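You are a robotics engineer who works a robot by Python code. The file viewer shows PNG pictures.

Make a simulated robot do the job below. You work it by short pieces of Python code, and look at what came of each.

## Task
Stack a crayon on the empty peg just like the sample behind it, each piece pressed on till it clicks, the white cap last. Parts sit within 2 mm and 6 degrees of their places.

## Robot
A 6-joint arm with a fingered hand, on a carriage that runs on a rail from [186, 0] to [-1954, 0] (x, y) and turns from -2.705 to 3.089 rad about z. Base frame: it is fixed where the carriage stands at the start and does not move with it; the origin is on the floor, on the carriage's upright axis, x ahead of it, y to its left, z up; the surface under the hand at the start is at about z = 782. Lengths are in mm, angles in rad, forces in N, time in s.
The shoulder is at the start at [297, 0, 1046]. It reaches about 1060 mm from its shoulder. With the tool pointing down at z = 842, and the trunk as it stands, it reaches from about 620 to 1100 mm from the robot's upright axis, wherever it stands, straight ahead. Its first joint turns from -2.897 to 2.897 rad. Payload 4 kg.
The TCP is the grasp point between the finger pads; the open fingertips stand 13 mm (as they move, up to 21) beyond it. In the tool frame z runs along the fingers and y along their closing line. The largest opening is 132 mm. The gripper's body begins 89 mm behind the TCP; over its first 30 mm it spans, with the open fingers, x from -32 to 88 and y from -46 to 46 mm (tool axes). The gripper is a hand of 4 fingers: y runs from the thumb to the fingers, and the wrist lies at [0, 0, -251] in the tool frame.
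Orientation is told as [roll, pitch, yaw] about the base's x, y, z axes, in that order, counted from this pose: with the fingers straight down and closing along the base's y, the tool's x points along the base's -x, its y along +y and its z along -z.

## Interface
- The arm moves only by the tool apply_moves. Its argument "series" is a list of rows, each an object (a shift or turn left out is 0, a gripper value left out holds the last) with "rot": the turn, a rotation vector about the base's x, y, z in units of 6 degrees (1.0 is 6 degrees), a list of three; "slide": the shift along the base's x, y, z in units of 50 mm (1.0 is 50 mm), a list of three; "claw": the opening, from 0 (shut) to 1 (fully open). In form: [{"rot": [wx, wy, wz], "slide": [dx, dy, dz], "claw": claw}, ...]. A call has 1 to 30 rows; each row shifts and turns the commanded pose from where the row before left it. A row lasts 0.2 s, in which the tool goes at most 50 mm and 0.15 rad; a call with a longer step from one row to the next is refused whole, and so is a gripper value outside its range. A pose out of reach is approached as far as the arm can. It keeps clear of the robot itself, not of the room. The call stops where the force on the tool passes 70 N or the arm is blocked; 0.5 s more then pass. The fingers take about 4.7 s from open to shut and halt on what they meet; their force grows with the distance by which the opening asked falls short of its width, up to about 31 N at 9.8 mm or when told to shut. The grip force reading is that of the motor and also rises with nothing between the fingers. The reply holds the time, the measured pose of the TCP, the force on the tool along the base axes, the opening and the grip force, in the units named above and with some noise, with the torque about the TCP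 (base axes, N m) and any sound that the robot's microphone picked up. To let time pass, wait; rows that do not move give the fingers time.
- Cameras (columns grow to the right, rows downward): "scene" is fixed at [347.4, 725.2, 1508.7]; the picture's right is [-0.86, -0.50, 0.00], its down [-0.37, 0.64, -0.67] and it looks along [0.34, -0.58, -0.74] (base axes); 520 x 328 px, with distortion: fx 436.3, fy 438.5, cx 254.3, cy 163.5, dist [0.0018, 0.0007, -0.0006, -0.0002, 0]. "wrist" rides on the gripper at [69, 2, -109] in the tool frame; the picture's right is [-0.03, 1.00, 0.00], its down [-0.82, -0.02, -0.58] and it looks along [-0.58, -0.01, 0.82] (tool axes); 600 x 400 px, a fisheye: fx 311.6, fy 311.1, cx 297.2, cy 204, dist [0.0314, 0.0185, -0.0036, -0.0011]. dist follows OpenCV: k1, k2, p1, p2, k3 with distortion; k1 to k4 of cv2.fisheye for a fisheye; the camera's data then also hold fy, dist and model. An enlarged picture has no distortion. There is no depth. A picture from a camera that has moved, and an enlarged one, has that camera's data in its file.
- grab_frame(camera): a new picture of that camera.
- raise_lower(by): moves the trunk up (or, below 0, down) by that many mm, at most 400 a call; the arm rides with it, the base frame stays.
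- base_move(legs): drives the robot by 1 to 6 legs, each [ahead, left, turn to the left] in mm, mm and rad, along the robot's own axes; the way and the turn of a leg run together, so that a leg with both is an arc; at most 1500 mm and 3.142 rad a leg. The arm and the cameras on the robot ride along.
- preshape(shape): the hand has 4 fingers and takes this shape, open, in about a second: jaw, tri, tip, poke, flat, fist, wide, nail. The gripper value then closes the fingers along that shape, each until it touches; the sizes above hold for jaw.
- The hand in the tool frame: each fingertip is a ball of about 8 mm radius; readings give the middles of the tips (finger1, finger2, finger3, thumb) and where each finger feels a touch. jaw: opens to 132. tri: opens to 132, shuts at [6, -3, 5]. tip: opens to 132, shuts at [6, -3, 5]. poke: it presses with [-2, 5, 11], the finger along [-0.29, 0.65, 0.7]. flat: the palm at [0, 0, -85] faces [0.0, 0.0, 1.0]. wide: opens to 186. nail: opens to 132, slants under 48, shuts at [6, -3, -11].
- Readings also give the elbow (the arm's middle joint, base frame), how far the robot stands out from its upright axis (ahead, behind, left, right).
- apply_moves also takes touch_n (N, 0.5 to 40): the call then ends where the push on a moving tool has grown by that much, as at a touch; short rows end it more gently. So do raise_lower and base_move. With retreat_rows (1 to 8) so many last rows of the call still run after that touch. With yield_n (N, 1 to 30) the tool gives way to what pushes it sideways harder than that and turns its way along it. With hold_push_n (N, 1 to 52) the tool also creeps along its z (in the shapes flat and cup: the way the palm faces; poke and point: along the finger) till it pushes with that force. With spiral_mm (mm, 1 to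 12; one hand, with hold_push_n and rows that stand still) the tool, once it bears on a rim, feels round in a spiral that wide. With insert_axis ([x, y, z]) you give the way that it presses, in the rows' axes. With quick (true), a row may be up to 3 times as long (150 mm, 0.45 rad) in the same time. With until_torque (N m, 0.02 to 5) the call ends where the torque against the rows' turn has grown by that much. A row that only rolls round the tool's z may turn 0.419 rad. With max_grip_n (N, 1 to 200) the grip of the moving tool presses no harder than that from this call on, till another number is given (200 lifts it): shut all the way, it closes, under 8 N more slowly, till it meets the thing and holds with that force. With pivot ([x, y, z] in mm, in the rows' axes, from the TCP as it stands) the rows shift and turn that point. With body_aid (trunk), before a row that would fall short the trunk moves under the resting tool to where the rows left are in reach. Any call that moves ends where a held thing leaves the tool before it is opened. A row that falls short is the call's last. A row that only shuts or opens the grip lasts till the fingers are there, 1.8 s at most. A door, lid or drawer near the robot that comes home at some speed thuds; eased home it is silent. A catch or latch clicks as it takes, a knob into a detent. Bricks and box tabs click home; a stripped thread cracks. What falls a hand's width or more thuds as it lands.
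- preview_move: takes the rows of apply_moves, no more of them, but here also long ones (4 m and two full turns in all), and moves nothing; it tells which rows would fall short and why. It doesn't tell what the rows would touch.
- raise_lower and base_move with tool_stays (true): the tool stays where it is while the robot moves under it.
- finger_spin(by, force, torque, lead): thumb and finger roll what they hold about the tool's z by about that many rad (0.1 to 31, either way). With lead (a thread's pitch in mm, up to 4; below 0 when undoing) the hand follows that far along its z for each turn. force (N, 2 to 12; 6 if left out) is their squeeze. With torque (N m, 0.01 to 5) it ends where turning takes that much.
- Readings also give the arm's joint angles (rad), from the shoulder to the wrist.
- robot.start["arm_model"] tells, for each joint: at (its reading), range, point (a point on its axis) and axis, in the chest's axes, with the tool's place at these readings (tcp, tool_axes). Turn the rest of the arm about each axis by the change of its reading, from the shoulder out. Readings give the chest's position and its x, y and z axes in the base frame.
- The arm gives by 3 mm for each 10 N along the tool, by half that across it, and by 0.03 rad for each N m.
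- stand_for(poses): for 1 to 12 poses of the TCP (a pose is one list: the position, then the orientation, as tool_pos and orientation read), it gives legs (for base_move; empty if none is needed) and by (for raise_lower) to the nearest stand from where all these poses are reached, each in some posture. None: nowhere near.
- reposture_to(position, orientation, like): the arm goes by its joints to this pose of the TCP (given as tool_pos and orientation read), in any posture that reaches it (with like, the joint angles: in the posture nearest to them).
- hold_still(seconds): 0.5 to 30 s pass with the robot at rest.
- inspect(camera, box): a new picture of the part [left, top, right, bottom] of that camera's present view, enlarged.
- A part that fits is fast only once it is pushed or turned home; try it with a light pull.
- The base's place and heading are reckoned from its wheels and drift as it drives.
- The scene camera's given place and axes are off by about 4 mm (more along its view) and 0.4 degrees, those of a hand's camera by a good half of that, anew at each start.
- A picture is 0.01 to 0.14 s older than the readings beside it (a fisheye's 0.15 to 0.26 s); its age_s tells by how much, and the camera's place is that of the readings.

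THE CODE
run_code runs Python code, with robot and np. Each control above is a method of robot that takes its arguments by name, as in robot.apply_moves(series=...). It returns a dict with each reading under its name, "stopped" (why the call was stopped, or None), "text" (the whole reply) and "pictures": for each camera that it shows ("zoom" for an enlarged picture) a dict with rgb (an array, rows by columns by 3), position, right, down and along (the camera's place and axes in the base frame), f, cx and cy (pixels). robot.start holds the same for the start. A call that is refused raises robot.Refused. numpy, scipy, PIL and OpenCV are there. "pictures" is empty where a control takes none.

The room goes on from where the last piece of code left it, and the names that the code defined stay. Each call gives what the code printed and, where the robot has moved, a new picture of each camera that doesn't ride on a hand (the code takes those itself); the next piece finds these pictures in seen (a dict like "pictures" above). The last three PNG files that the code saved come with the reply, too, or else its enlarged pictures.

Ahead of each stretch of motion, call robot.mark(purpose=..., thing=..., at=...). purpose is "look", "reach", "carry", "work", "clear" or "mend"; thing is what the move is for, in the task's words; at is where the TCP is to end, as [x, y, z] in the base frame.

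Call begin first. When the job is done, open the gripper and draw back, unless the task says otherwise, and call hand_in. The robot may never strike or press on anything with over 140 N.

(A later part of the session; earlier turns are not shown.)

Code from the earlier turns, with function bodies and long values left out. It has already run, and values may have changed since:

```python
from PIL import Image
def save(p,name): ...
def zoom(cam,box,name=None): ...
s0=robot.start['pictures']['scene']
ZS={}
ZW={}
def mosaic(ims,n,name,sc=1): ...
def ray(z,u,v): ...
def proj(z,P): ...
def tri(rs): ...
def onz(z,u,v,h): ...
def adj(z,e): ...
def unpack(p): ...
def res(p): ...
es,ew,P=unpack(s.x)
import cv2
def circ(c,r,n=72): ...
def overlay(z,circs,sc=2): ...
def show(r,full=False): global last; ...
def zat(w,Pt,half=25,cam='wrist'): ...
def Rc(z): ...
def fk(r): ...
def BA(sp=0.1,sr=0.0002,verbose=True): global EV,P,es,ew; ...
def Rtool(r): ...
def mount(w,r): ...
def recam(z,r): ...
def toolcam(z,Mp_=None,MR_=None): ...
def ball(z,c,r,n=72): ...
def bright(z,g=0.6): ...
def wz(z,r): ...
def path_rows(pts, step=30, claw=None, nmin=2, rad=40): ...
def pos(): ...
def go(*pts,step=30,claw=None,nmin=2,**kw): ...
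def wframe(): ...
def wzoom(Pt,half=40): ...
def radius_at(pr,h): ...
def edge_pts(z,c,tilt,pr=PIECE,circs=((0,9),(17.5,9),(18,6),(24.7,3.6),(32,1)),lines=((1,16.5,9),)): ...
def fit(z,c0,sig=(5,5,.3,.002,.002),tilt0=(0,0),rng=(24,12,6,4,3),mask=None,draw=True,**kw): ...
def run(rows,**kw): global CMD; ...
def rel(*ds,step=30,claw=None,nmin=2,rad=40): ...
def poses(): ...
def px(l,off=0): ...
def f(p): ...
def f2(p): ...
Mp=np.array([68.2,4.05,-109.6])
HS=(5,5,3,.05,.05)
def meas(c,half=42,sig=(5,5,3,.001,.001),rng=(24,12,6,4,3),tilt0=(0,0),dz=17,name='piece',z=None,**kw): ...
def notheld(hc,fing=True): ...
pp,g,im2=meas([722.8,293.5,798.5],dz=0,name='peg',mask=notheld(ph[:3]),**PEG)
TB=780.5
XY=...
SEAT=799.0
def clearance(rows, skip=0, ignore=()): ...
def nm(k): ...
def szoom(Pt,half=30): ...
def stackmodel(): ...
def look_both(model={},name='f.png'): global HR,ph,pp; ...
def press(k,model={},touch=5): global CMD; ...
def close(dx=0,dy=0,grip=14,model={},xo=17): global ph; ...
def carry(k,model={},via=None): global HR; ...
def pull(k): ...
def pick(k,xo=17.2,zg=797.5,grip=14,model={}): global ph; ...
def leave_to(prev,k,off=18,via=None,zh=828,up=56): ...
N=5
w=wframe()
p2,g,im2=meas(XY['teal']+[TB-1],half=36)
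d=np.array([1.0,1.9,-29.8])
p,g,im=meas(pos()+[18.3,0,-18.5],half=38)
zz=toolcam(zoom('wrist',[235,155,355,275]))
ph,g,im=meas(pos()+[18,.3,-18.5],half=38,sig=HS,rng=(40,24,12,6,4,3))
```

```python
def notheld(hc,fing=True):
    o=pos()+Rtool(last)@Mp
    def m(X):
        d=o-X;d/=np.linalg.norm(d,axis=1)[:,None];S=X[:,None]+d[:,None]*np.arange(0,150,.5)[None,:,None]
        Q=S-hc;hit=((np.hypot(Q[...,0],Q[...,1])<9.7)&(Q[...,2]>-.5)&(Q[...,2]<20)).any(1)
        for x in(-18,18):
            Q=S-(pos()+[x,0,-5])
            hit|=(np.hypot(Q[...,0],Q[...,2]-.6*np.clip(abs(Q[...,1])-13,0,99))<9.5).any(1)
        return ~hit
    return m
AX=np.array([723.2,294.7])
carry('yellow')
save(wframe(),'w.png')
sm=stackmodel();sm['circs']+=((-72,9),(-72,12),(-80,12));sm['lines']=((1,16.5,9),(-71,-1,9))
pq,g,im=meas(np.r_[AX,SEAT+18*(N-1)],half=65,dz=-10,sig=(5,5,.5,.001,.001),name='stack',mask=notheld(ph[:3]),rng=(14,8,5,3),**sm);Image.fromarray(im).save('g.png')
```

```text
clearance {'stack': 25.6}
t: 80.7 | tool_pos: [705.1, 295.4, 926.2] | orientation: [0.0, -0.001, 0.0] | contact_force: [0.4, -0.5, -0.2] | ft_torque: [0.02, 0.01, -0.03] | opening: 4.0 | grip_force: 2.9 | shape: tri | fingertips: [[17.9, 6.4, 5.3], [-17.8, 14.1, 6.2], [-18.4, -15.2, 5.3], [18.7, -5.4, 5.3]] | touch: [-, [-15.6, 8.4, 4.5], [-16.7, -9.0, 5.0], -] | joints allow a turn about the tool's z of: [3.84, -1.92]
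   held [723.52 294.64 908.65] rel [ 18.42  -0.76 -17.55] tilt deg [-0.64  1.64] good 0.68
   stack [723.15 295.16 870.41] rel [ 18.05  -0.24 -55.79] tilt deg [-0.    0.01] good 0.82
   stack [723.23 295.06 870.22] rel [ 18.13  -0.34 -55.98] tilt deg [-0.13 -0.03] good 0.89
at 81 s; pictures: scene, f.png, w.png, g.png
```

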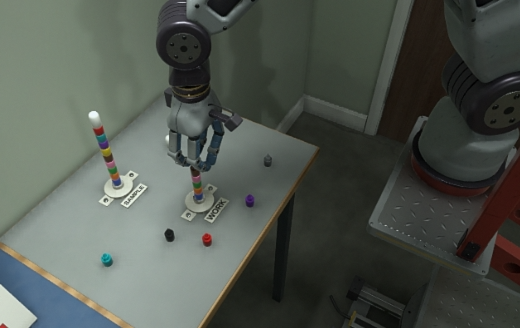

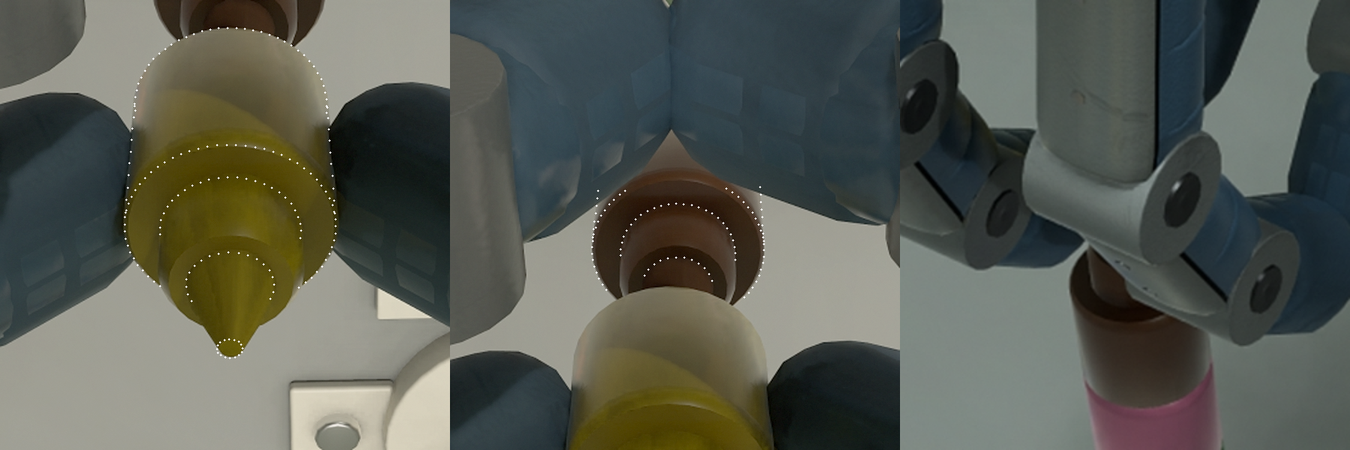

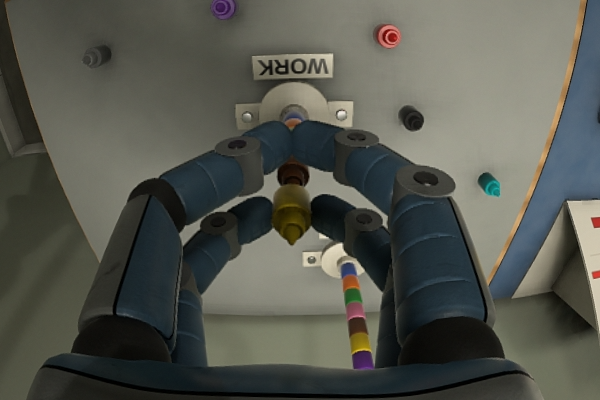

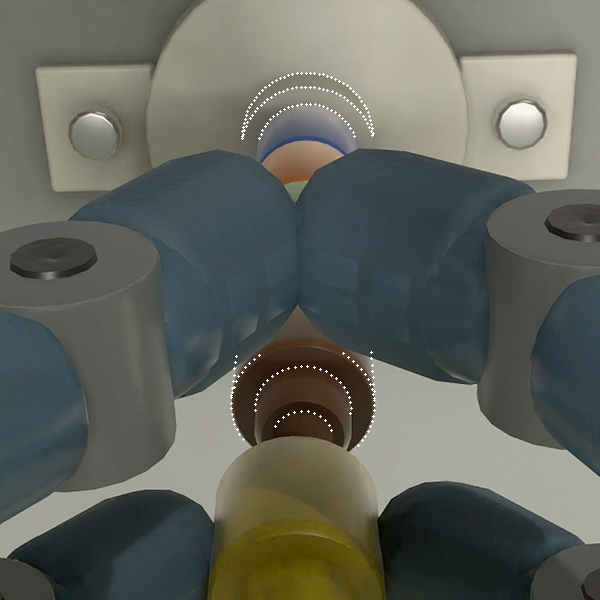

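```python
d=pp[:3]+[0,0,18]-ph[:3]
robot.mark(purpose='work',thing='yellow piece',at=list(pos()+d))
run(rel([d[0],d[1],-10],step=4,claw=0),max_grip_n=16,touch_n=4)
look_both();print('gap',ph[:3]-pp[:3]-[0,0,18])
```

```text
t: 82.0 | tool_pos: [704.8, 296.7, 915.7] | orientation: [0.0, -0.001, 0.0] | contact_force: [0.1, -1.1, -0.3] | ft_torque: [0.02, 0.0, 0.02] | opening: 3.4 | grip_force: 3.0 | shape: tri | fingertips: [[17.9, 6.4, 5.3], [-17.8, 14.1, 6.2], [-18.4, -15.2, 5.3], [18.7, -5.4, 5.3]] | touch: [-, [-16.8, 7.9, 4.9], [-16.6, -9.1, 5.4], -] | joints allow a turn about the tool's z of: [3.84, -1.92]
   held [723.24 295.94 898.1 ] rel [ 18.44  -0.76 -17.6 ] tilt deg [-0.6   1.73] good 0.67
   stack [723.34 295.53 871.72] rel [ 18.54  -1.17 -43.98] tilt deg [0.   0.01] good 0.78
gap [-0.1   0.41  8.38]
at 82 s; pictures: scene, f.png
```

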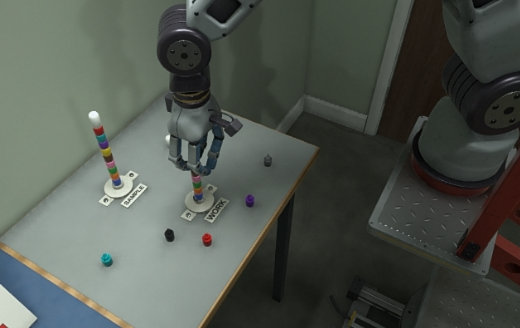

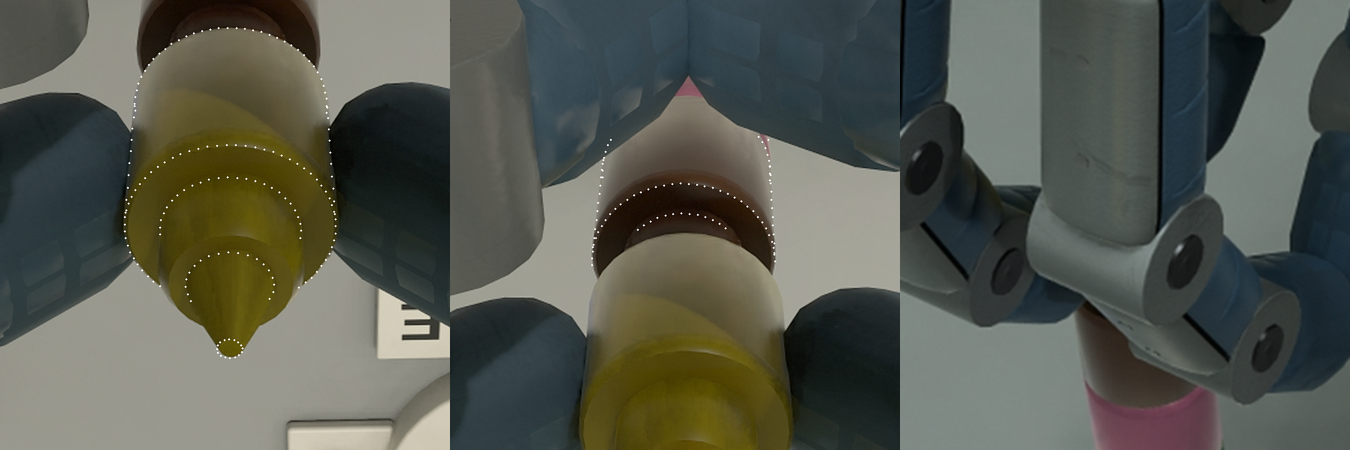

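```python
r=run([dict(slide=[0,-.4/50,-2/50])]+[dict(slide=[0,0,-2/50])]*7,touch_n=5)
if 'snap' in r['text']: pull('yellow')
look_both();print('gap',ph[:3]-pp[:3]-[0,0,18])
```

```text
t: 84.1 | tool_pos: [705.9, 295.1, 901.2] | orientation: [0.0, -0.004, -0.001] | contact_force: [1.3, -0.3, 2.6] | ft_torque: [-0.01, -0.05, 0.01] | opening: 3.8 | grip_force: 3.4 | shape: tri | fingertips: [[17.9, 6.4, 5.3], [-18.2, 12.5, 4.5], [-18.4, -15.2, 5.3], [18.7, -5.4, 5.3]] | touch: [-, [-16.2, 8.2, 5.2], [-17.2, -9.2, 5.2], -] | joints allow a turn about the tool's z of: [3.84, -1.92] | heard: snap
t: 84.9 | tool_pos: [704.1, 295.7, 902.0] | orientation: [0.001, 0.001, -0.001] | contact_force: [0.1, 0.5, 0.4] | mean force: [0.89, -0.25, 0.54] | ft_torque: [0.04, 0.0, 0.01] | opening: 3.8 | grip_force: 2.8 | shape: tri | fingertips: [[17.9, 6.4, 5.3], [-18.2, 12.5, 4.5], [-18.4, -15.2, 5.3], [18.7, -5.4, 5.3]] | touch: [-, [-16.2, 8.1, 5.1], [-16.7, -8.7, 5.0], -] | joints allow a turn about the tool's z of: [3.84, -1.92]
   held [722.12 294.91 886.33] rel [ 18.02  -0.79 -15.67] tilt deg [-0.05  1.53] good 0.71
   stack [720.68 294.91 871.41] rel [ 16.58  -0.79 -30.59] tilt deg [-0.02  0.01] good 0.92
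gap [ 1.44 -0.   -3.08]
at 85 s; pictures: scene, f.png
```

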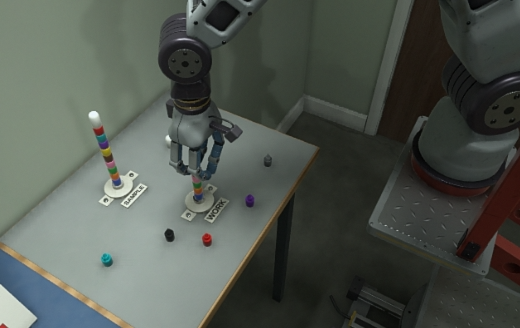

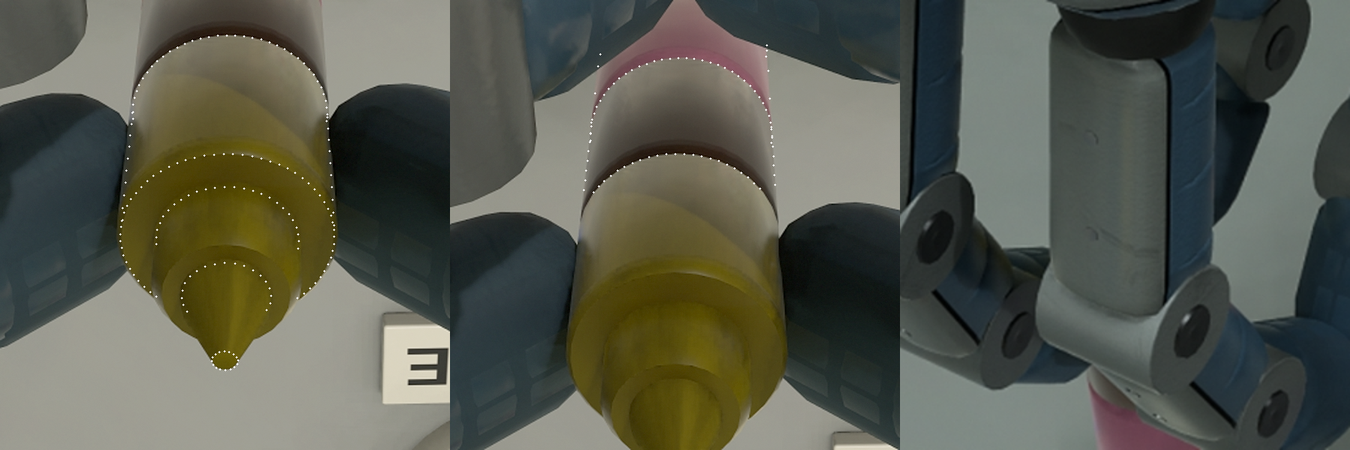

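```python
robot.mark(purpose='work',thing='yellow piece',at=list(pos()+[0,0,1.6]))
run([dict(slide=[.3/50,0,1.6/50]),{},{},{}])
look_both();print('gap',ph[:3]-pp[:3]-[0,0,18])
```

```text
t: 85.8 | tool_pos: [705.4, 295.6, 903.5] | orientation: [0.001, 0.001, -0.001] | contact_force: [1.4, -0.3, -1.3] | mean force: [0.62, -0.25, -1.59] | ft_torque: [-0.03, 0.01, 0.03] | opening: 3.4 | grip_force: 2.9 | shape: tri | fingertips: [[17.9, 6.4, 5.3], [-18.4, 13.7, 5.6], [-18.4, -15.2, 5.3], [18.7, -5.4, 5.3]] | touch: [-, [-16.0, 7.6, 6.3], [-17.1, -8.9, 5.6], -] | joints allow a turn about the tool's z of: [3.84, -1.92]
   held [722.15 294.89 889.29] rel [ 16.75  -0.71 -14.21] tilt deg [-0.11 -0.45] good 0.80
   stack [722.18 294.87 871.73] rel [ 16.78  -0.73 -31.77] tilt deg [-0.  0.] good 0.87
gap [-0.03  0.02 -0.44]
at 86 s; pictures: scene, f.png
```

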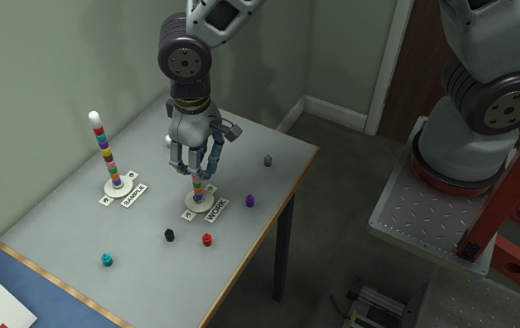

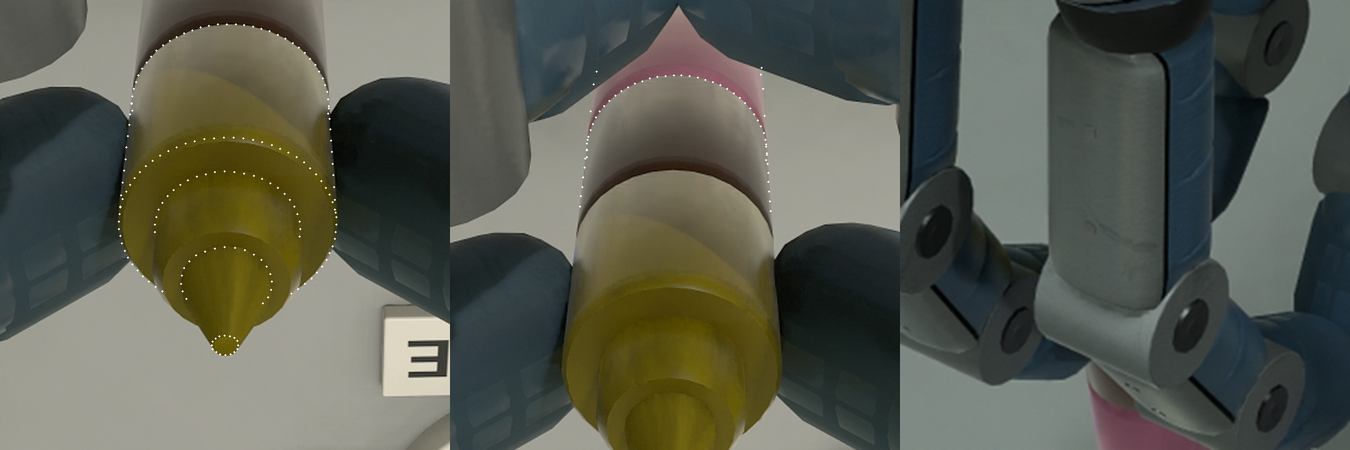

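```python
N=6
leave_to('yellow','purple',via=[[649,245.3,935]],up=54)
if pick('purple'):
    a=pos();carry('purple',via=[[a[0],a[1],958]])
```

```text
clearance {'stack': 5.6, 'purple': 15.9}
t: 86.8 | tool_pos: [705.4, 294.6, 902.8] | orientation: [0.001, 0.001, -0.001] | contact_force: [-0.1, 0.1, 0.5] | mean force: [0.53, -0.24, -0.89] | ft_torque: [0.03, -0.03, -0.01] | opening: 31.4 | grip_force: 0.1 | shape: tri | fingertips: [[18.3, 24.0, 6.2], [-17.8, 24.4, 4.2], [-18.5, -24.1, 5.1], [18.3, -24.5, 5.2]] | joints allow a turn about the tool's z of: [3.84, -1.92]
t: 89.1 | tool_pos: [647.7, 246.7, 827.6] | orientation: [0.001, 0.001, -0.001] | contact_force: [-0.3, 0.2, 0.0] | ft_torque: [0.02, -0.03, 0.01] | opening: 31.6 | grip_force: 0.0 | shape: tri | fingertips: [[18.3, 24.0, 6.2], [-17.8, 24.4, 4.2], [-18.5, -24.1, 5.1], [18.3, -24.5, 5.2]] | joints allow a turn about the tool's z of: [3.84, -1.92]
   piece [630.67 245.81 779.27] rel [-17.03  -0.89 -48.33] tilt deg [-0.01 -0.02] good 0.82
clearance {}
t: 90.2 | tool_pos: [648.7, 247.1, 800.1] | orientation: [0.003, -0.001, -0.001] | contact_force: [-0.5, -0.4, 4.0] | ft_torque: [0.1, -0.09, 0.06] | opening: 27.2 | grip_force: 0.1 | shape: tri | fingertips: [[18.5, 21.5, 5.2], [-18.4, 21.1, 5.5], [-17.2, -22.1, 5.2], [19.4, -20.6, 4.6]] | touch: [-, [-19.8, 19.7, 14.4], -, -] | joints allow a turn about the tool's z of: [3.84, -1.92]
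   piece [630.95 247.21 778.68] rel [-17.75   0.11 -21.42] tilt deg [0.04 0.  ] good 0.81
t: 92.2 | tool_pos: [648.8, 247.0, 798.5] | orientation: [0.001, 0.001, -0.001] | contact_force: [0.9, -0.6, -0.6] | mean force: [-0.12, 0.33, 1.65] | ft_torque: [-0.01, 0.02, -0.01] | opening: 9.9 | grip_force: 13.9 | shape: tri | fingertips: [[17.4, 13.5, 4.0], [-18.0, 6.3, 3.8], [-18.1, -5.3, 4.3], [18.7, -13.9, 5.1]] | touch: [[19.3, 8.4, 4.4], -, -, [19.6, -9.5, 4.8]] | joints allow a turn about the tool's z of: [3.84, -1.92]
   piece [630.69 246.67 781.28] rel [-18.11  -0.33 -17.22] tilt deg [1.2  0.13] good 0.76
clearance {'stack': 23.8}
t: 94.8 | tool_pos: [741.5, 294.2, 945.0] | orientation: [0.001, 0.001, -0.001] | contact_force: [-0.1, 0.3, -0.8] | ft_torque: [0.03, 0.0, 0.01] | opening: 9.9 | grip_force: 14.1 | shape: tri | fingertips: [[17.4, 13.5, 4.0], [-18.0, 6.3, 3.8], [-18.1, -5.3, 4.3], [18.7, -13.9, 5.1]] | touch: [[19.4, 8.5, 3.7], -, -, [19.5, -9.1, 4.2]] | joints allow a turn about the tool's z of: [4.014, -1.92]
   held [723.51 293.86 927.33] rel [-17.99  -0.34 -17.67] tilt deg [1.16 0.47] good 0.71
   stack [722.29 296.05 888.13] rel [-19.21   1.85 -56.87] tilt deg [ 0.01 -0.16] good 0.92
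at 95 s; pictures: scene, h.png, f.png
```

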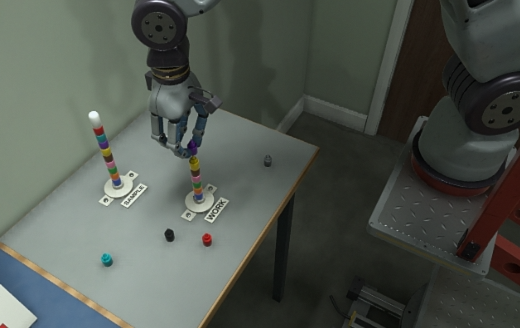

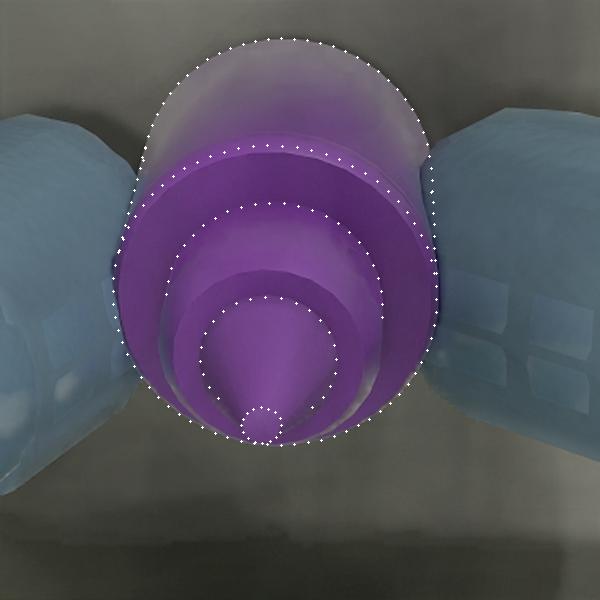

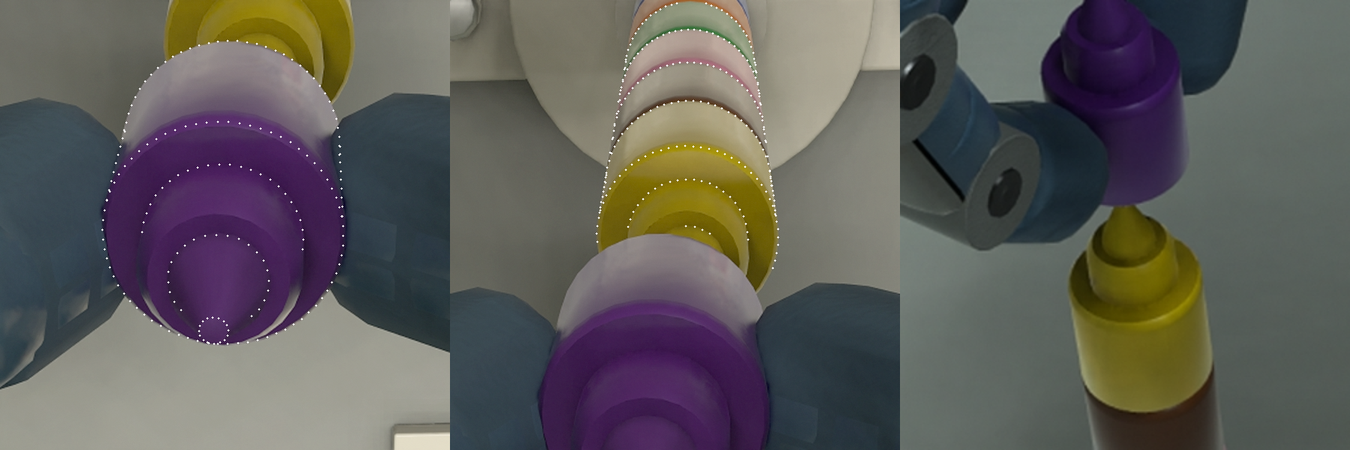

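```python
def lower(k,model={}):
    d=pp[:3]+[0,0,18]-ph[:3];print('to go',d);assert np.linalg.norm(d[:2])<4.5
    robot.mark(purpose='work',thing=nm(k),at=list(pos()+d))
    h=d[2]+8.5
    run([dict(slide=[d[0]*a/50,d[1]*a/50,h*b/50]) for a,b in((.55,.2),(.35,.35),(.1,.3),(0,.15))],touch_n=4)
    g=look_both(model);print('gap',ph[:3]-pp[:3]-[0,0,18]);return min(g)>.55
def home(k,touch=5):
    d=pp[:3]+[0,0,18]-ph[:3];assert np.linalg.norm(d[:2])<2.5
    r=run([dict(slide=[d[0]/50,d[1]/50,-1.5/50])]+[dict(slide=[0,0,-2/50])]*7,touch_n=touch)
    return 'snap' in r['text'] or 'click' in r['text']
a=s0['rgb'][170:235,170:245];b=seen['scene']['rgb'][170:235,170:245];mosaic([a,b],2,'g.png',5)
if lower('purple') and home('purple'): pull('purple')
look_both();print('gap',ph[:3]-pp[:3]-[0,0,18])
```

```text
to go [ -1.22   2.19 -21.2 ]
t: 96.1 | tool_pos: [739.8, 294.9, 931.7] | orientation: [0.001, 0.001, -0.001] | contact_force: [0.6, 0.0, 0.0] | ft_torque: [0.01, -0.02, -0.02] | opening: 9.9 | grip_force: 14.7 | shape: tri | fingertips: [[17.4, 13.5, 4.0], [-18.0, 6.3, 3.8], [-18.1, -5.3, 4.3], [18.7, -13.9, 5.1]] | touch: [[18.8, 8.0, 4.0], -, -, [19.0, -9.1, 4.3]] | joints allow a turn about the tool's z of: [4.014, -1.92]
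   held [721.93 294.53 913.65] rel [-17.87  -0.37 -18.05] tilt deg [1.17 0.72] good 0.68
   stack [723.03 294.53 889.3 ] rel [-16.77  -0.37 -42.4 ] tilt deg [-0.   -0.05] good 0.90
gap [-1.1   0.    6.34]
t: 98.1 | tool_pos: [741.4, 295.2, 923.1] | orientation: [0.001, 0.002, -0.001] | contact_force: [1.2, 0.3, 1.7] | ft_torque: [-0.02, 0.05, 0.0] | opening: 10.1 | grip_force: 14.2 | shape: tri | fingertips: [[17.4, 13.5, 4.0], [-18.0, 6.3, 3.8], [-18.1, -5.3, 4.3], [18.6, -14.5, 4.2]] | touch: [[19.1, 8.3, 4.5], -, -, [18.8, -9.0, 4.1]] | joints allow a turn about the tool's z of: [4.014, -1.92] | heard: snap | stopped in row 7: the force on the tool changed by as much as was asked; the commanded pose now lies on the row's line, as far along as the tool got
t: 98.9 | tool_pos: [741.8, 296.0, 923.9] | orientation: [0.001, 0.001, -0.001] | contact_force: [1.3, -0.3, -1.8] | mean force: [0.1, 0.1, -1.2] | ft_torque: [-0.03, -0.05, -0.01] | opening: 10.0 | grip_force: 13.8 | shape: tri | fingertips: [[17.4, 13.5, 4.0], [-18.0, 6.3, 3.8], [-18.1, -5.3, 4.3], [18.6, -14.5, 4.2]] | touch: [[19.8, 7.4, 4.2], -, -, [19.4, -8.8, 4.0]] | joints allow a turn about the tool's z of: [4.014, -1.92]
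   held [723.94 295.57 905.56] rel [-17.86  -0.43 -18.34] tilt deg [0.06 1.19] good 0.66
   stack [723.43 295.66 889.41] rel [-18.37  -0.34 -34.49] tilt deg [-0.06  0.01] good 0.96
gap [ 0.51 -0.09 -1.85]
at 99 s; pictures: scene, g.png, f.png
```

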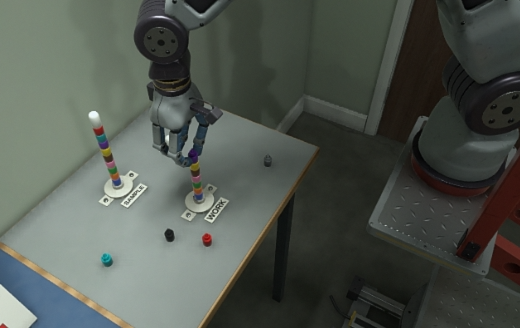

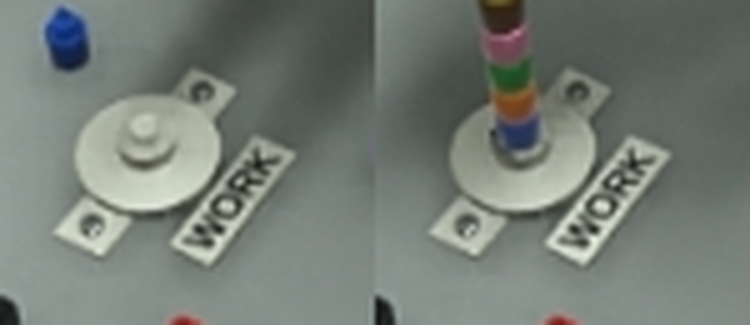

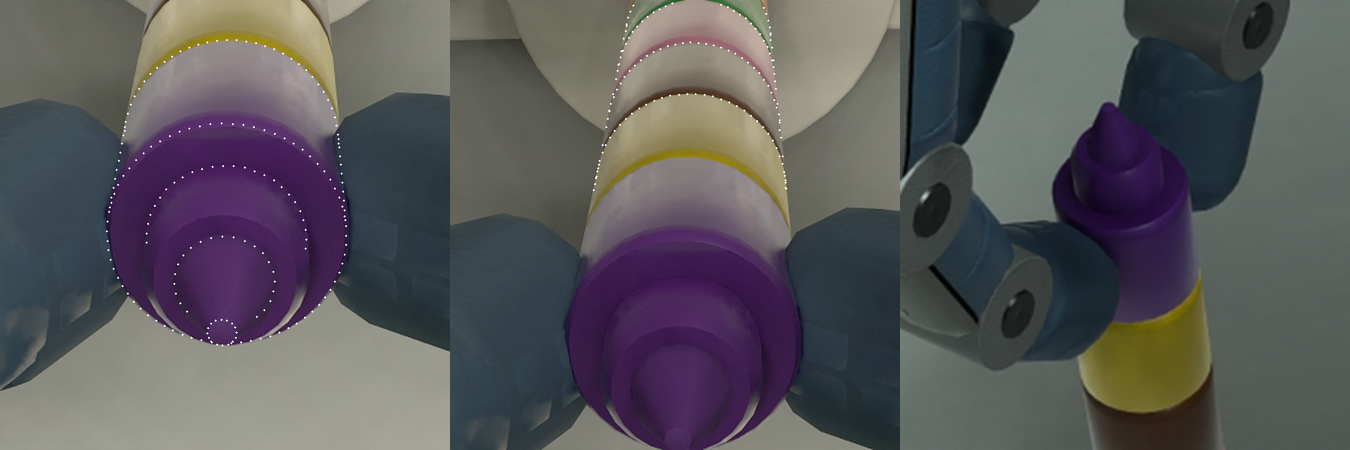

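```python
N=7
leave_to('purple','teal',off=17.5,up=60)
if pick('teal'): carry('teal')
```

```text
clearance {'stack': 5.2, 'teal': 15.9}
t: 100.3 | tool_pos: [741.8, 296.0, 924.3] | orientation: [0.001, 0.001, -0.001] | contact_force: [0.3, -1.3, -0.4] | mean force: [0.12, -0.41, -0.28] | ft_torque: [0.0, 0.03, -0.01] | opening: 34.4 | grip_force: 0.1 | shape: tri | fingertips: [[18.1, 24.1, 5.6], [-18.4, 22.7, 4.6], [-18.0, -22.4, 4.4], [19.2, -25.5, 4.9]] | joints allow a turn about the tool's z of: [4.014, -1.92]
t: 103.6 | tool_pos: [805.8, 495.6, 829.1] | orientation: [0.001, 0.001, -0.001] | contact_force: [-0.6, 0.2, 0.0] | ft_torque: [0.02, -0.03, 0.02] | opening: 33.9 | grip_force: 0.1 | shape: tri | fingertips: [[18.1, 24.1, 5.6], [-18.4, 22.7, 4.6], [-18.0, -22.4, 4.4], [19.3, -23.9, 5.1]] | joints allow a turn about the tool's z of: [3.665, -2.094]
   piece [789.7  495.02 779.91] rel [-16.1   -0.58 -49.19] tilt deg [0.01 0.08] good 0.81
clearance {}
t: 104.7 | tool_pos: [807.2, 495.3, 796.5] | orientation: [0.001, 0.001, -0.001] | contact_force: [-0.1, -0.3, 0.4] | ft_torque: [0.03, 0.01, 0.01] | opening: 27.7 | grip_force: 0.1 | shape: tri | fingertips: [[17.6, 21.2, 5.2], [-16.9, 22.6, 4.9], [-18.0, -21.8, 4.7], [19.0, -22.8, 4.9]] | touch: [[17.8, 20.2, 14.8], -, -, -] | joints allow a turn about the tool's z of: [3.665, -2.094]
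   piece [789.94 495.08 779.16] rel [-17.26  -0.22 -17.34] tilt deg [-0.01 -0.03] good 0.93
t: 106.9 | tool_pos: [807.2, 495.2, 796.2] | orientation: [0.001, 0.001, -0.001] | contact_force: [0.4, 0.2, 0.3] | mean force: [0.19, 0.37, 0.65] | ft_torque: [0.0, 0.02, 0.02] | opening: 9.6 | grip_force: 14.0 | shape: tri | fingertips: [[17.7, 12.6, 4.5], [-17.5, 3.9, 5.0], [-18.3, -6.2, 4.0], [18.4, -13.8, 3.4]] | touch: [[19.0, 8.1, 3.3], -, -, [18.7, -9.4, 4.7]] | joints allow a turn about the tool's z of: [3.665, -2.094]
   piece [789.58 494.5  780.79] rel [-17.62  -0.7  -15.41] tilt deg [ 1.17 -0.32] good 0.86
clearance {'stack': 22.7}
t: 110.1 | tool_pos: [740.4, 294.4, 959.4] | orientation: [0.001, 0.001, -0.001] | contact_force: [-0.2, -0.4, -0.1] | ft_torque: [0.02, 0.02, 0.03] | opening: 9.6 | grip_force: 13.6 | shape: tri | fingertips: [[17.7, 12.6, 4.5], [-17.5, 3.9, 5.0], [-18.3, -6.2, 4.0], [18.4, -13.8, 3.4]] | touch: [[19.0, 8.2, 4.1], -, -, [19.3, -9.1, 4.0]] | joints allow a turn about the tool's z of: [4.014, -1.92]
   held [722.92 293.87 943.54] rel [-17.48  -0.53 -15.86] tilt deg [ 0.65 -0.05] good 0.76
   stack [722.12 295.03 906.06] rel [-18.28   0.63 -53.34] tilt deg [-0.07 -0.13] good 0.87
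at 110 s; pictures: scene, h.png, f.png
```

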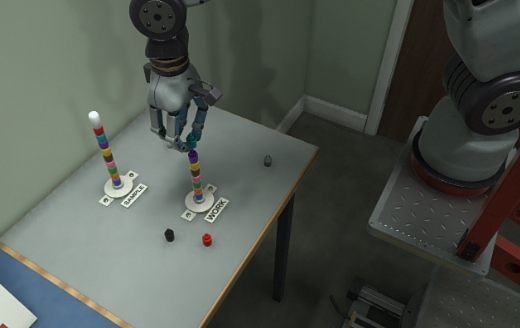

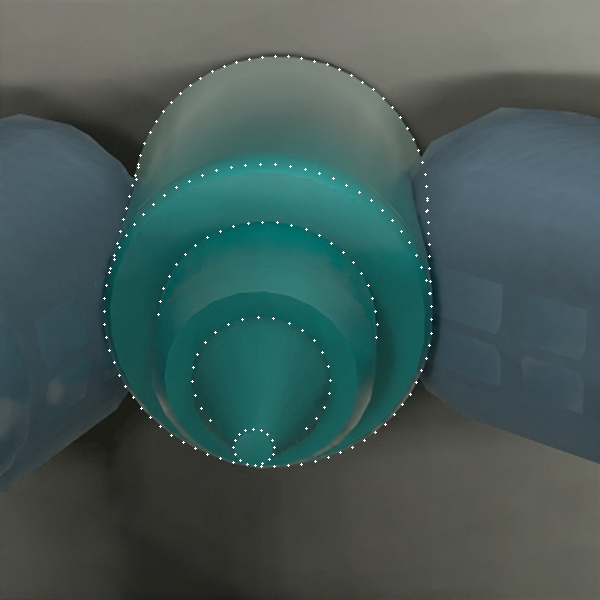

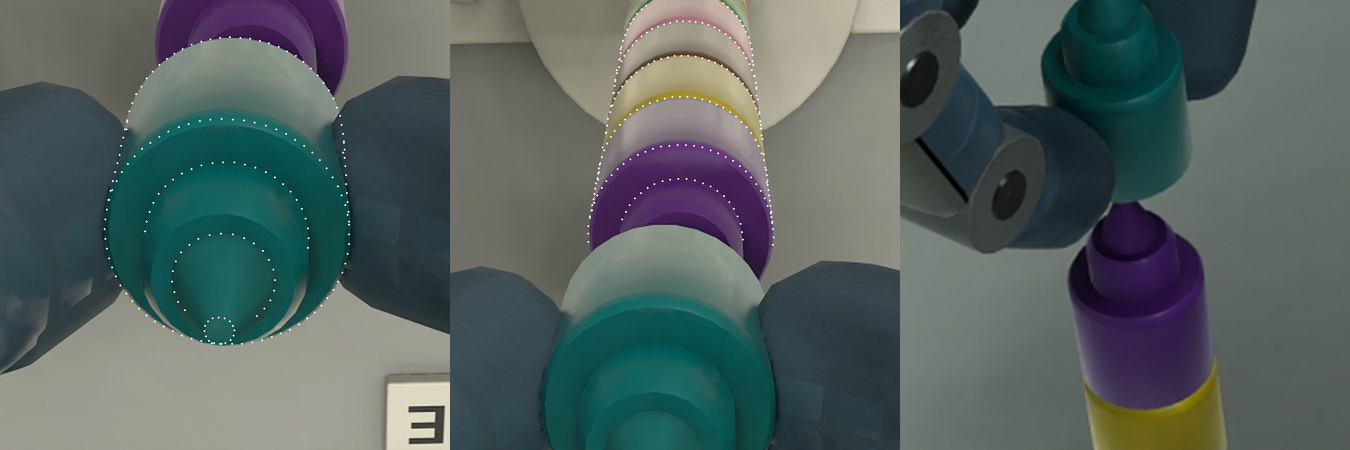

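```python
if lower('teal') and home('teal'): pull('teal')
look_both();print('gap',ph[:3]-pp[:3]-[0,0,18])
save(wframe(),'w.png')
N=8
for off in (17.5,-18):
    t=np.r_[XY['red'][0]+off,XY['red'][1],798.5];d=t-pos()
    print(off,clearance(rel([0,0,58],[d[0],d[1],45],d,rad=35)[:]), clearance([dict(slide=list(d/50*f)) for f in (1,)][-1:]))
```

```text
to go [ -0.8    1.16 -19.47]
t: 111.3 | tool_pos: [739.4, 294.9, 950.5] | orientation: [0.001, 0.001, -0.001] | contact_force: [-0.2, 0.0, 0.6] | ft_torque: [-0.03, 0.0, -0.01] | opening: 9.6 | grip_force: 14.0 | shape: tri | fingertips: [[17.7, 12.6, 4.5], [-17.5, 3.9, 5.0], [-18.3, -6.2, 4.0], [18.4, -13.8, 3.4]] | touch: [[18.9, 7.4, 4.0], -, -, [19.6, -8.3, 4.1]] | joints allow a turn about the tool's z of: [3.84, -1.92]
   held [721.89 294.36 934.7 ] rel [-17.51  -0.54 -15.8 ] tilt deg [ 0.65 -0.09] good 0.75
   stack [721.69 294.48 907.27] rel [-17.71  -0.42 -43.23] tilt deg [-0.05 -0.13] good 0.83
gap [ 0.2  -0.12  9.43]
t: 113.4 | tool_pos: [740.7, 295.4, 939.5] | orientation: [0.001, 0.002, -0.001] | contact_force: [0.5, 0.1, 2.3] | ft_torque: [0.01, 0.02, -0.04] | opening: 9.7 | grip_force: 14.0 | shape: tri | fingertips: [[17.7, 12.6, 4.5], [-17.5, 3.9, 5.0], [-18.3, -6.2, 4.0], [18.4, -13.8, 3.4]] | touch: [[18.2, 8.1, 3.5], -, -, [19.6, -8.7, 4.4]] | joints allow a turn about the tool's z of: [3.84, -1.92] | heard: snap | stopped in row 8: the force on the tool changed by as much as was asked; the commanded pose now lies on the row's line, as far along as the tool got
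t: 114.3 | tool_pos: [739.7, 296.3, 941.0] | orientation: [0.001, 0.001, -0.001] | contact_force: [0.0, 0.0, -1.1] | mean force: [-0.1, -0.3, -1.23] | ft_torque: [0.0, -0.03, 0.0] | opening: 9.6 | grip_force: 14.0 | shape: tri | fingertips: [[17.7, 12.6, 4.5], [-17.5, 3.9, 5.0], [-18.3, -6.2, 4.0], [18.4, -13.8, 3.4]] | touch: [[18.7, 7.3, 5.0], -, -, [19.0, -8.4, 4.4]] | joints allow a turn about the tool's z of: [4.014, -1.92]
   held [722.22 295.76 924.85] rel [-17.48  -0.54 -16.15] tilt deg [-0.03  0.11] good 0.74
   stack [722.11 295.79 907.5 ] rel [-17.59  -0.51 -33.5 ] tilt deg [-0.05 -0.04] good 0.98
gap [ 0.11 -0.02 -0.64]
17.5 {'stack': 5.0, 'red': 6.5, 'black': 15.0} {'stack': -11.0, 'red': 6.5, 'black': 15.0}
-18 {'stack': 5.0, 'red': 6.5} {'stack': -7.3, 'red': 6.5}
at 114 s; pictures: scene, f.png, w.png
```

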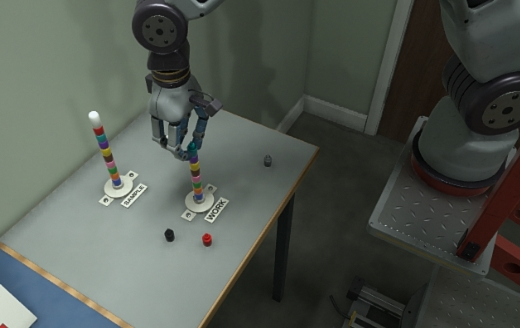

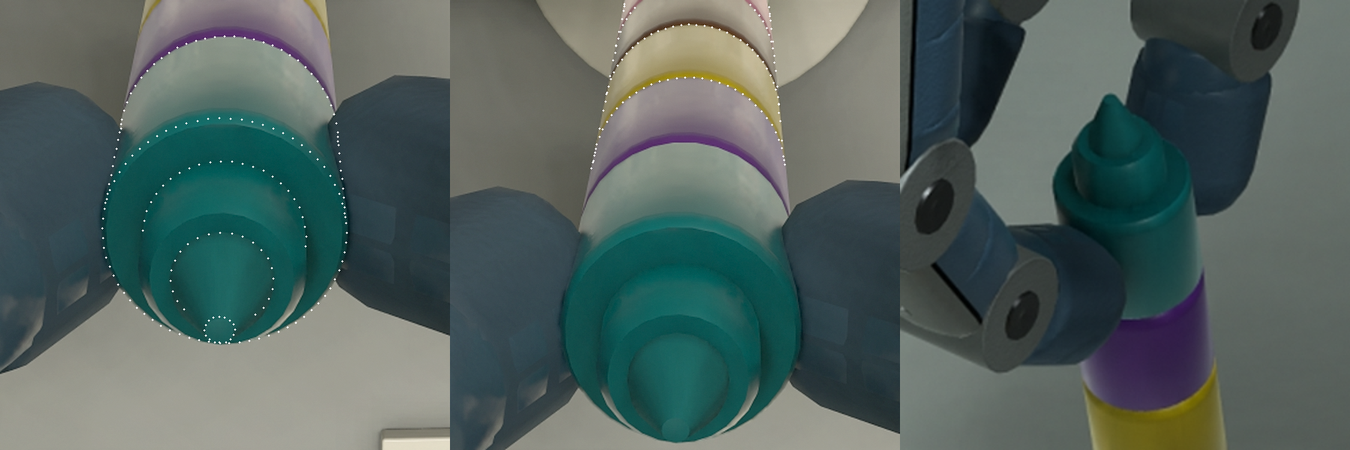

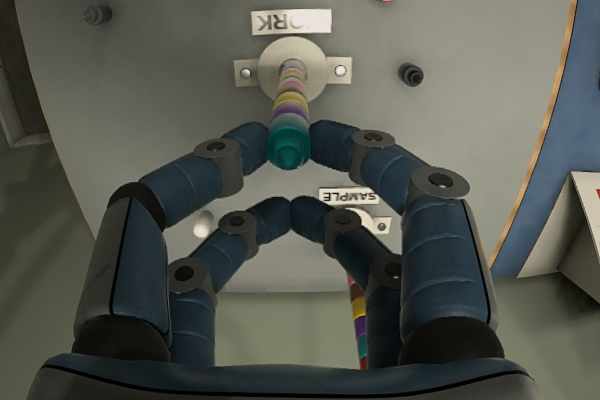

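```python
leave_to('teal','red',off=17.5,via=[[664,375,992]],up=60)
if pick('red',zg=798.3):
    a=pos();carry('red',via=[[a[0]-7,a[1]+7,998]])
```

```text
clearance {'stack': 5.0, 'red': 15.9, 'black': 23.4}
t: 115.9 | tool_pos: [739.5, 294.9, 940.1] | orientation: [0.001, 0.001, -0.001] | contact_force: [0.2, 0.3, -0.9] | mean force: [0.22, -0.13, -0.4] | ft_torque: [0.0, 0.02, -0.03] | opening: 33.0 | grip_force: 0.1 | shape: tri | fingertips: [[18.3, 24.0, 4.3], [-17.9, 23.4, 4.3], [-18.1, -23.8, 5.0], [19.3, -24.1, 5.2]] | joints allow a turn about the tool's z of: [4.014, -1.92]
t: 119.0 | tool_pos: [674.7, 367.3, 828.4] | orientation: [0.001, 0.001, -0.001] | contact_force: [0.0, -0.2, -0.6] | ft_torque: [0.02, -0.01, 0.0] | opening: 32.7 | grip_force: 0.1 | shape: tri | fingertips: [[18.3, 24.0, 4.3], [-17.9, 23.4, 4.3], [-18.1, -23.8, 5.0], [19.3, -24.1, 5.2]] | joints allow a turn about the tool's z of: [3.665, -2.094]
   piece [655.35 368.15 779.26] rel [-19.35   0.85 -49.14] tilt deg [-0.   -0.02] good 0.76
clearance {'stack': 19.3, 'black': 14.9}
t: 120.1 | tool_pos: [671.2, 366.3, 799.1] | orientation: [0.001, 0.001, -0.001] | contact_force: [0.4, 1.2, 0.0] | ft_torque: [0.01, 0.01, 0.01] | opening: 28.4 | grip_force: 0.1 | shape: tri | fingertips: [[17.9, 21.2, 4.8], [-18.6, 20.6, 4.4], [-18.2, -21.2, 4.7], [19.1, -21.7, 4.3]] | joints allow a turn about the tool's z of: [3.665, -2.094]
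   piece [654.24 367.13 777.24] rel [-16.96   0.83 -21.86] tilt deg [-0.   -0.04] good 0.72
t: 122.5 | tool_pos: [671.2, 366.4, 799.4] | orientation: [0.001, 0.001, -0.001] | contact_force: [-0.2, 1.0, -0.4] | mean force: [0.03, -0.08, -0.03] | ft_torque: [-0.01, 0.02, 0.0] | opening: 7.8 | grip_force: 13.2 | shape: tri | fingertips: [[18.6, 14.5, 3.7], [-17.6, 5.6, 5.1], [-18.2, -6.0, 4.6], [18.9, -14.4, 4.2]] | touch: [[19.5, 8.7, 4.1], -, -, [18.3, -9.0, 3.9]] | joints allow a turn about the tool's z of: [3.665, -2.094]
   piece [655.   366.41 779.36] rel [-16.2    0.01 -20.04] tilt deg [0.72 1.17] good 0.64
clearance {'stack': 21.5, 'black': 16.7}
t: 125.5 | tool_pos: [739.4, 294.3, 983.5] | orientation: [0.001, 0.001, -0.001] | contact_force: [0.3, 0.0, 0.4] | ft_torque: [0.01, 0.01, 0.01] | opening: 7.7 | grip_force: 14.4 | shape: tri | fingertips: [[18.6, 14.5, 3.7], [-17.6, 5.6, 5.1], [-18.2, -6.0, 4.6], [18.9, -14.4, 4.2]] | touch: [[18.6, 9.3, 3.9], -, -, [18.2, -7.9, 3.8]] | joints allow a turn about the tool's z of: [3.84, -1.92]
   held [723.06 294.38 963.89] rel [-16.34   0.08 -19.61] tilt deg [0.87 0.89] good 0.71
   stack [722.93 293.91 923.84] rel [-16.47  -0.39 -59.66] tilt deg [-0.06 -0.14] good 0.87
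at 126 s; pictures: scene, h.png, f.png
```

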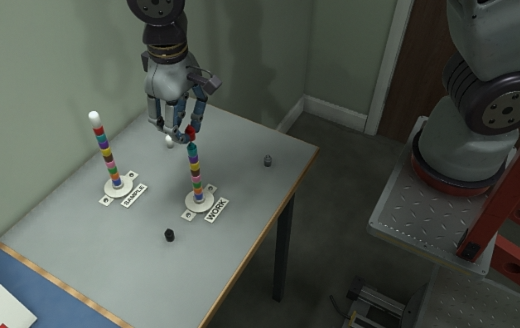

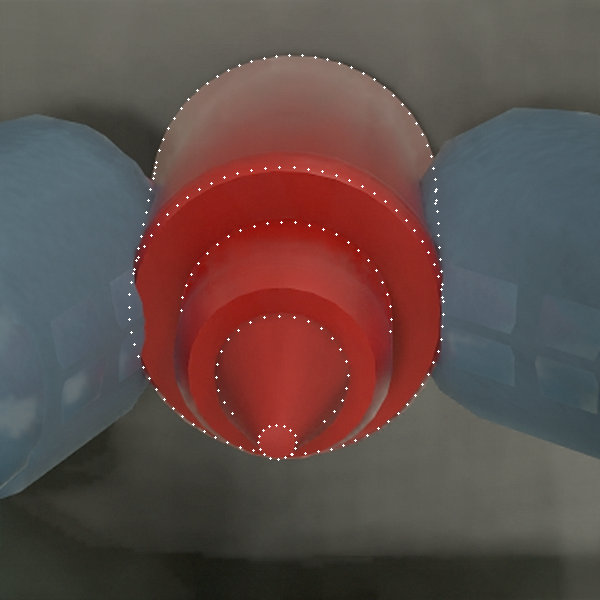

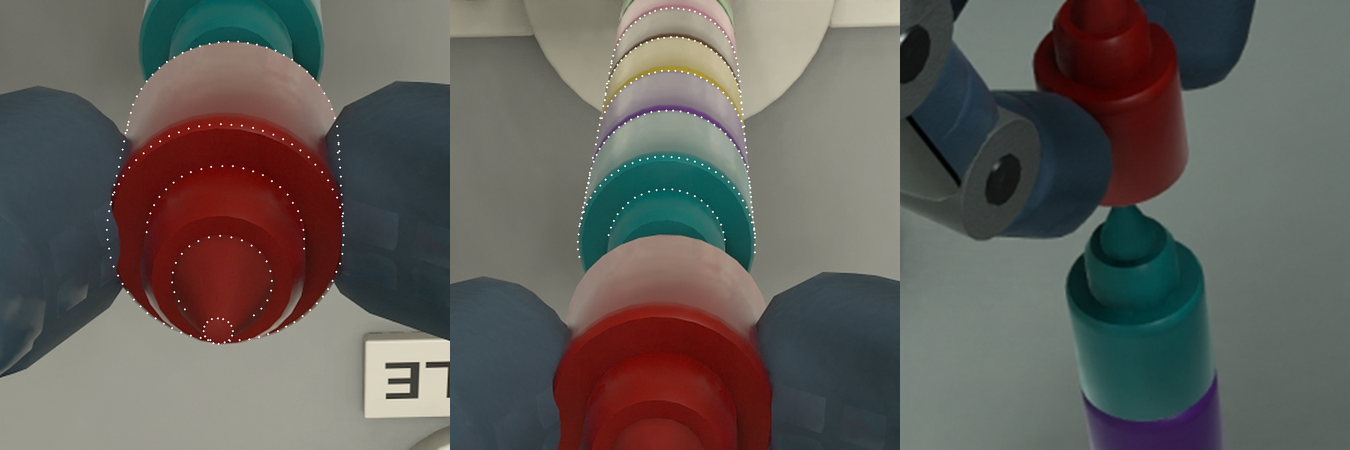

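```python
if lower('red') and home('red'): pull('red')
look_both();print('gap',ph[:3]-pp[:3]-[0,0,18])
zc_=recam(ZW['white'],robot.start);c=onz(zc_,306,272,780);print(c)
CP=[(0,9),(22,9),(26,8),(29,5.5),(30.5,2)]
zs=adj(ZS['white'],es);c2=onz(zs,278,222,782)
mosaic([overlay(zc_,[circ(c+[0,0,h],r) for h,r in CP],3)[600:1254,600:1200],overlay(zs,[circ(c2+[0,0,h],r) for h,r in CP],3)[180:834,500:1100]],2,'g.png')
```

```text
to go [ -0.12  -0.46 -22.05]
t: 126.6 | tool_pos: [739.2, 295.9, 969.7] | orientation: [0.001, 0.001, -0.001] | contact_force: [0.0, -0.9, -0.4] | ft_torque: [0.0, -0.03, 0.01] | opening: 7.7 | grip_force: 13.5 | shape: tri | fingertips: [[18.6, 14.5, 3.7], [-17.6, 5.6, 5.1], [-18.2, -6.0, 4.6], [18.9, -14.4, 4.2]] | touch: [[19.0, 9.8, 4.6], -, -, [18.1, -8.8, 4.0]] | joints allow a turn about the tool's z of: [3.84, -1.92]
   held [722.85 295.98 950.08] rel [-16.35   0.08 -19.62] tilt deg [0.91 0.9 ] good 0.73
   stack [722.76 295.49 924.29] rel [-16.44  -0.41 -45.41] tilt deg [-0.01 -0.12] good 0.84
gap [0.1  0.49 7.79]
t: 128.7 | tool_pos: [738.4, 294.3, 960.5] | orientation: [0.001, 0.002, -0.001] | contact_force: [0.0, 0.7, 2.7] | ft_torque: [0.0, 0.04, 0.0] | opening: 8.4 | grip_force: 14.0 | shape: tri | fingertips: [[17.2, 13.5, 5.0], [-17.6, 5.6, 5.1], [-18.2, -6.0, 4.6], [18.8, -12.9, 4.3]] | touch: [[18.9, 9.4, 5.0], -, -, [17.7, -8.1, 4.3]] | joints allow a turn about the tool's z of: [3.84, -1.92] | heard: snap | stopped in row 8: the force on the tool changed by as much as was asked; the commanded pose now lies on the row's line, as far along as the tool got
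t: 129.5 | tool_pos: [739.1, 295.0, 961.8] | orientation: [0.001, 0.001, -0.001] | contact_force: [-1.8, 0.2, -2.0] | mean force: [-0.03, 0.45, -1.16] | ft_torque: [0.02, -0.04, -0.01] | opening: 8.4 | grip_force: 13.9 | shape: tri | fingertips: [[17.2, 13.5, 5.0], [-17.6, 5.6, 5.1], [-18.2, -6.0, 4.6], [18.8, -12.9, 4.3]] | touch: [[18.9, 9.5, 4.5], -, -, [18.3, -8.0, 4.0]] | joints allow a turn about the tool's z of: [3.84, -1.92]
   held [722.92 295.31 941.66] rel [-16.18   0.31 -20.14] tilt deg [-0.38  0.82] good 0.67
   stack [722.54 295.26 925.19] rel [-16.56   0.26 -36.61] tilt deg [-0.06 -0.06] good 0.93
gap [ 0.38  0.05 -1.53]
[878.67 192.73 780.  ]
at 130 s; pictures: scene, f.png, g.png
```

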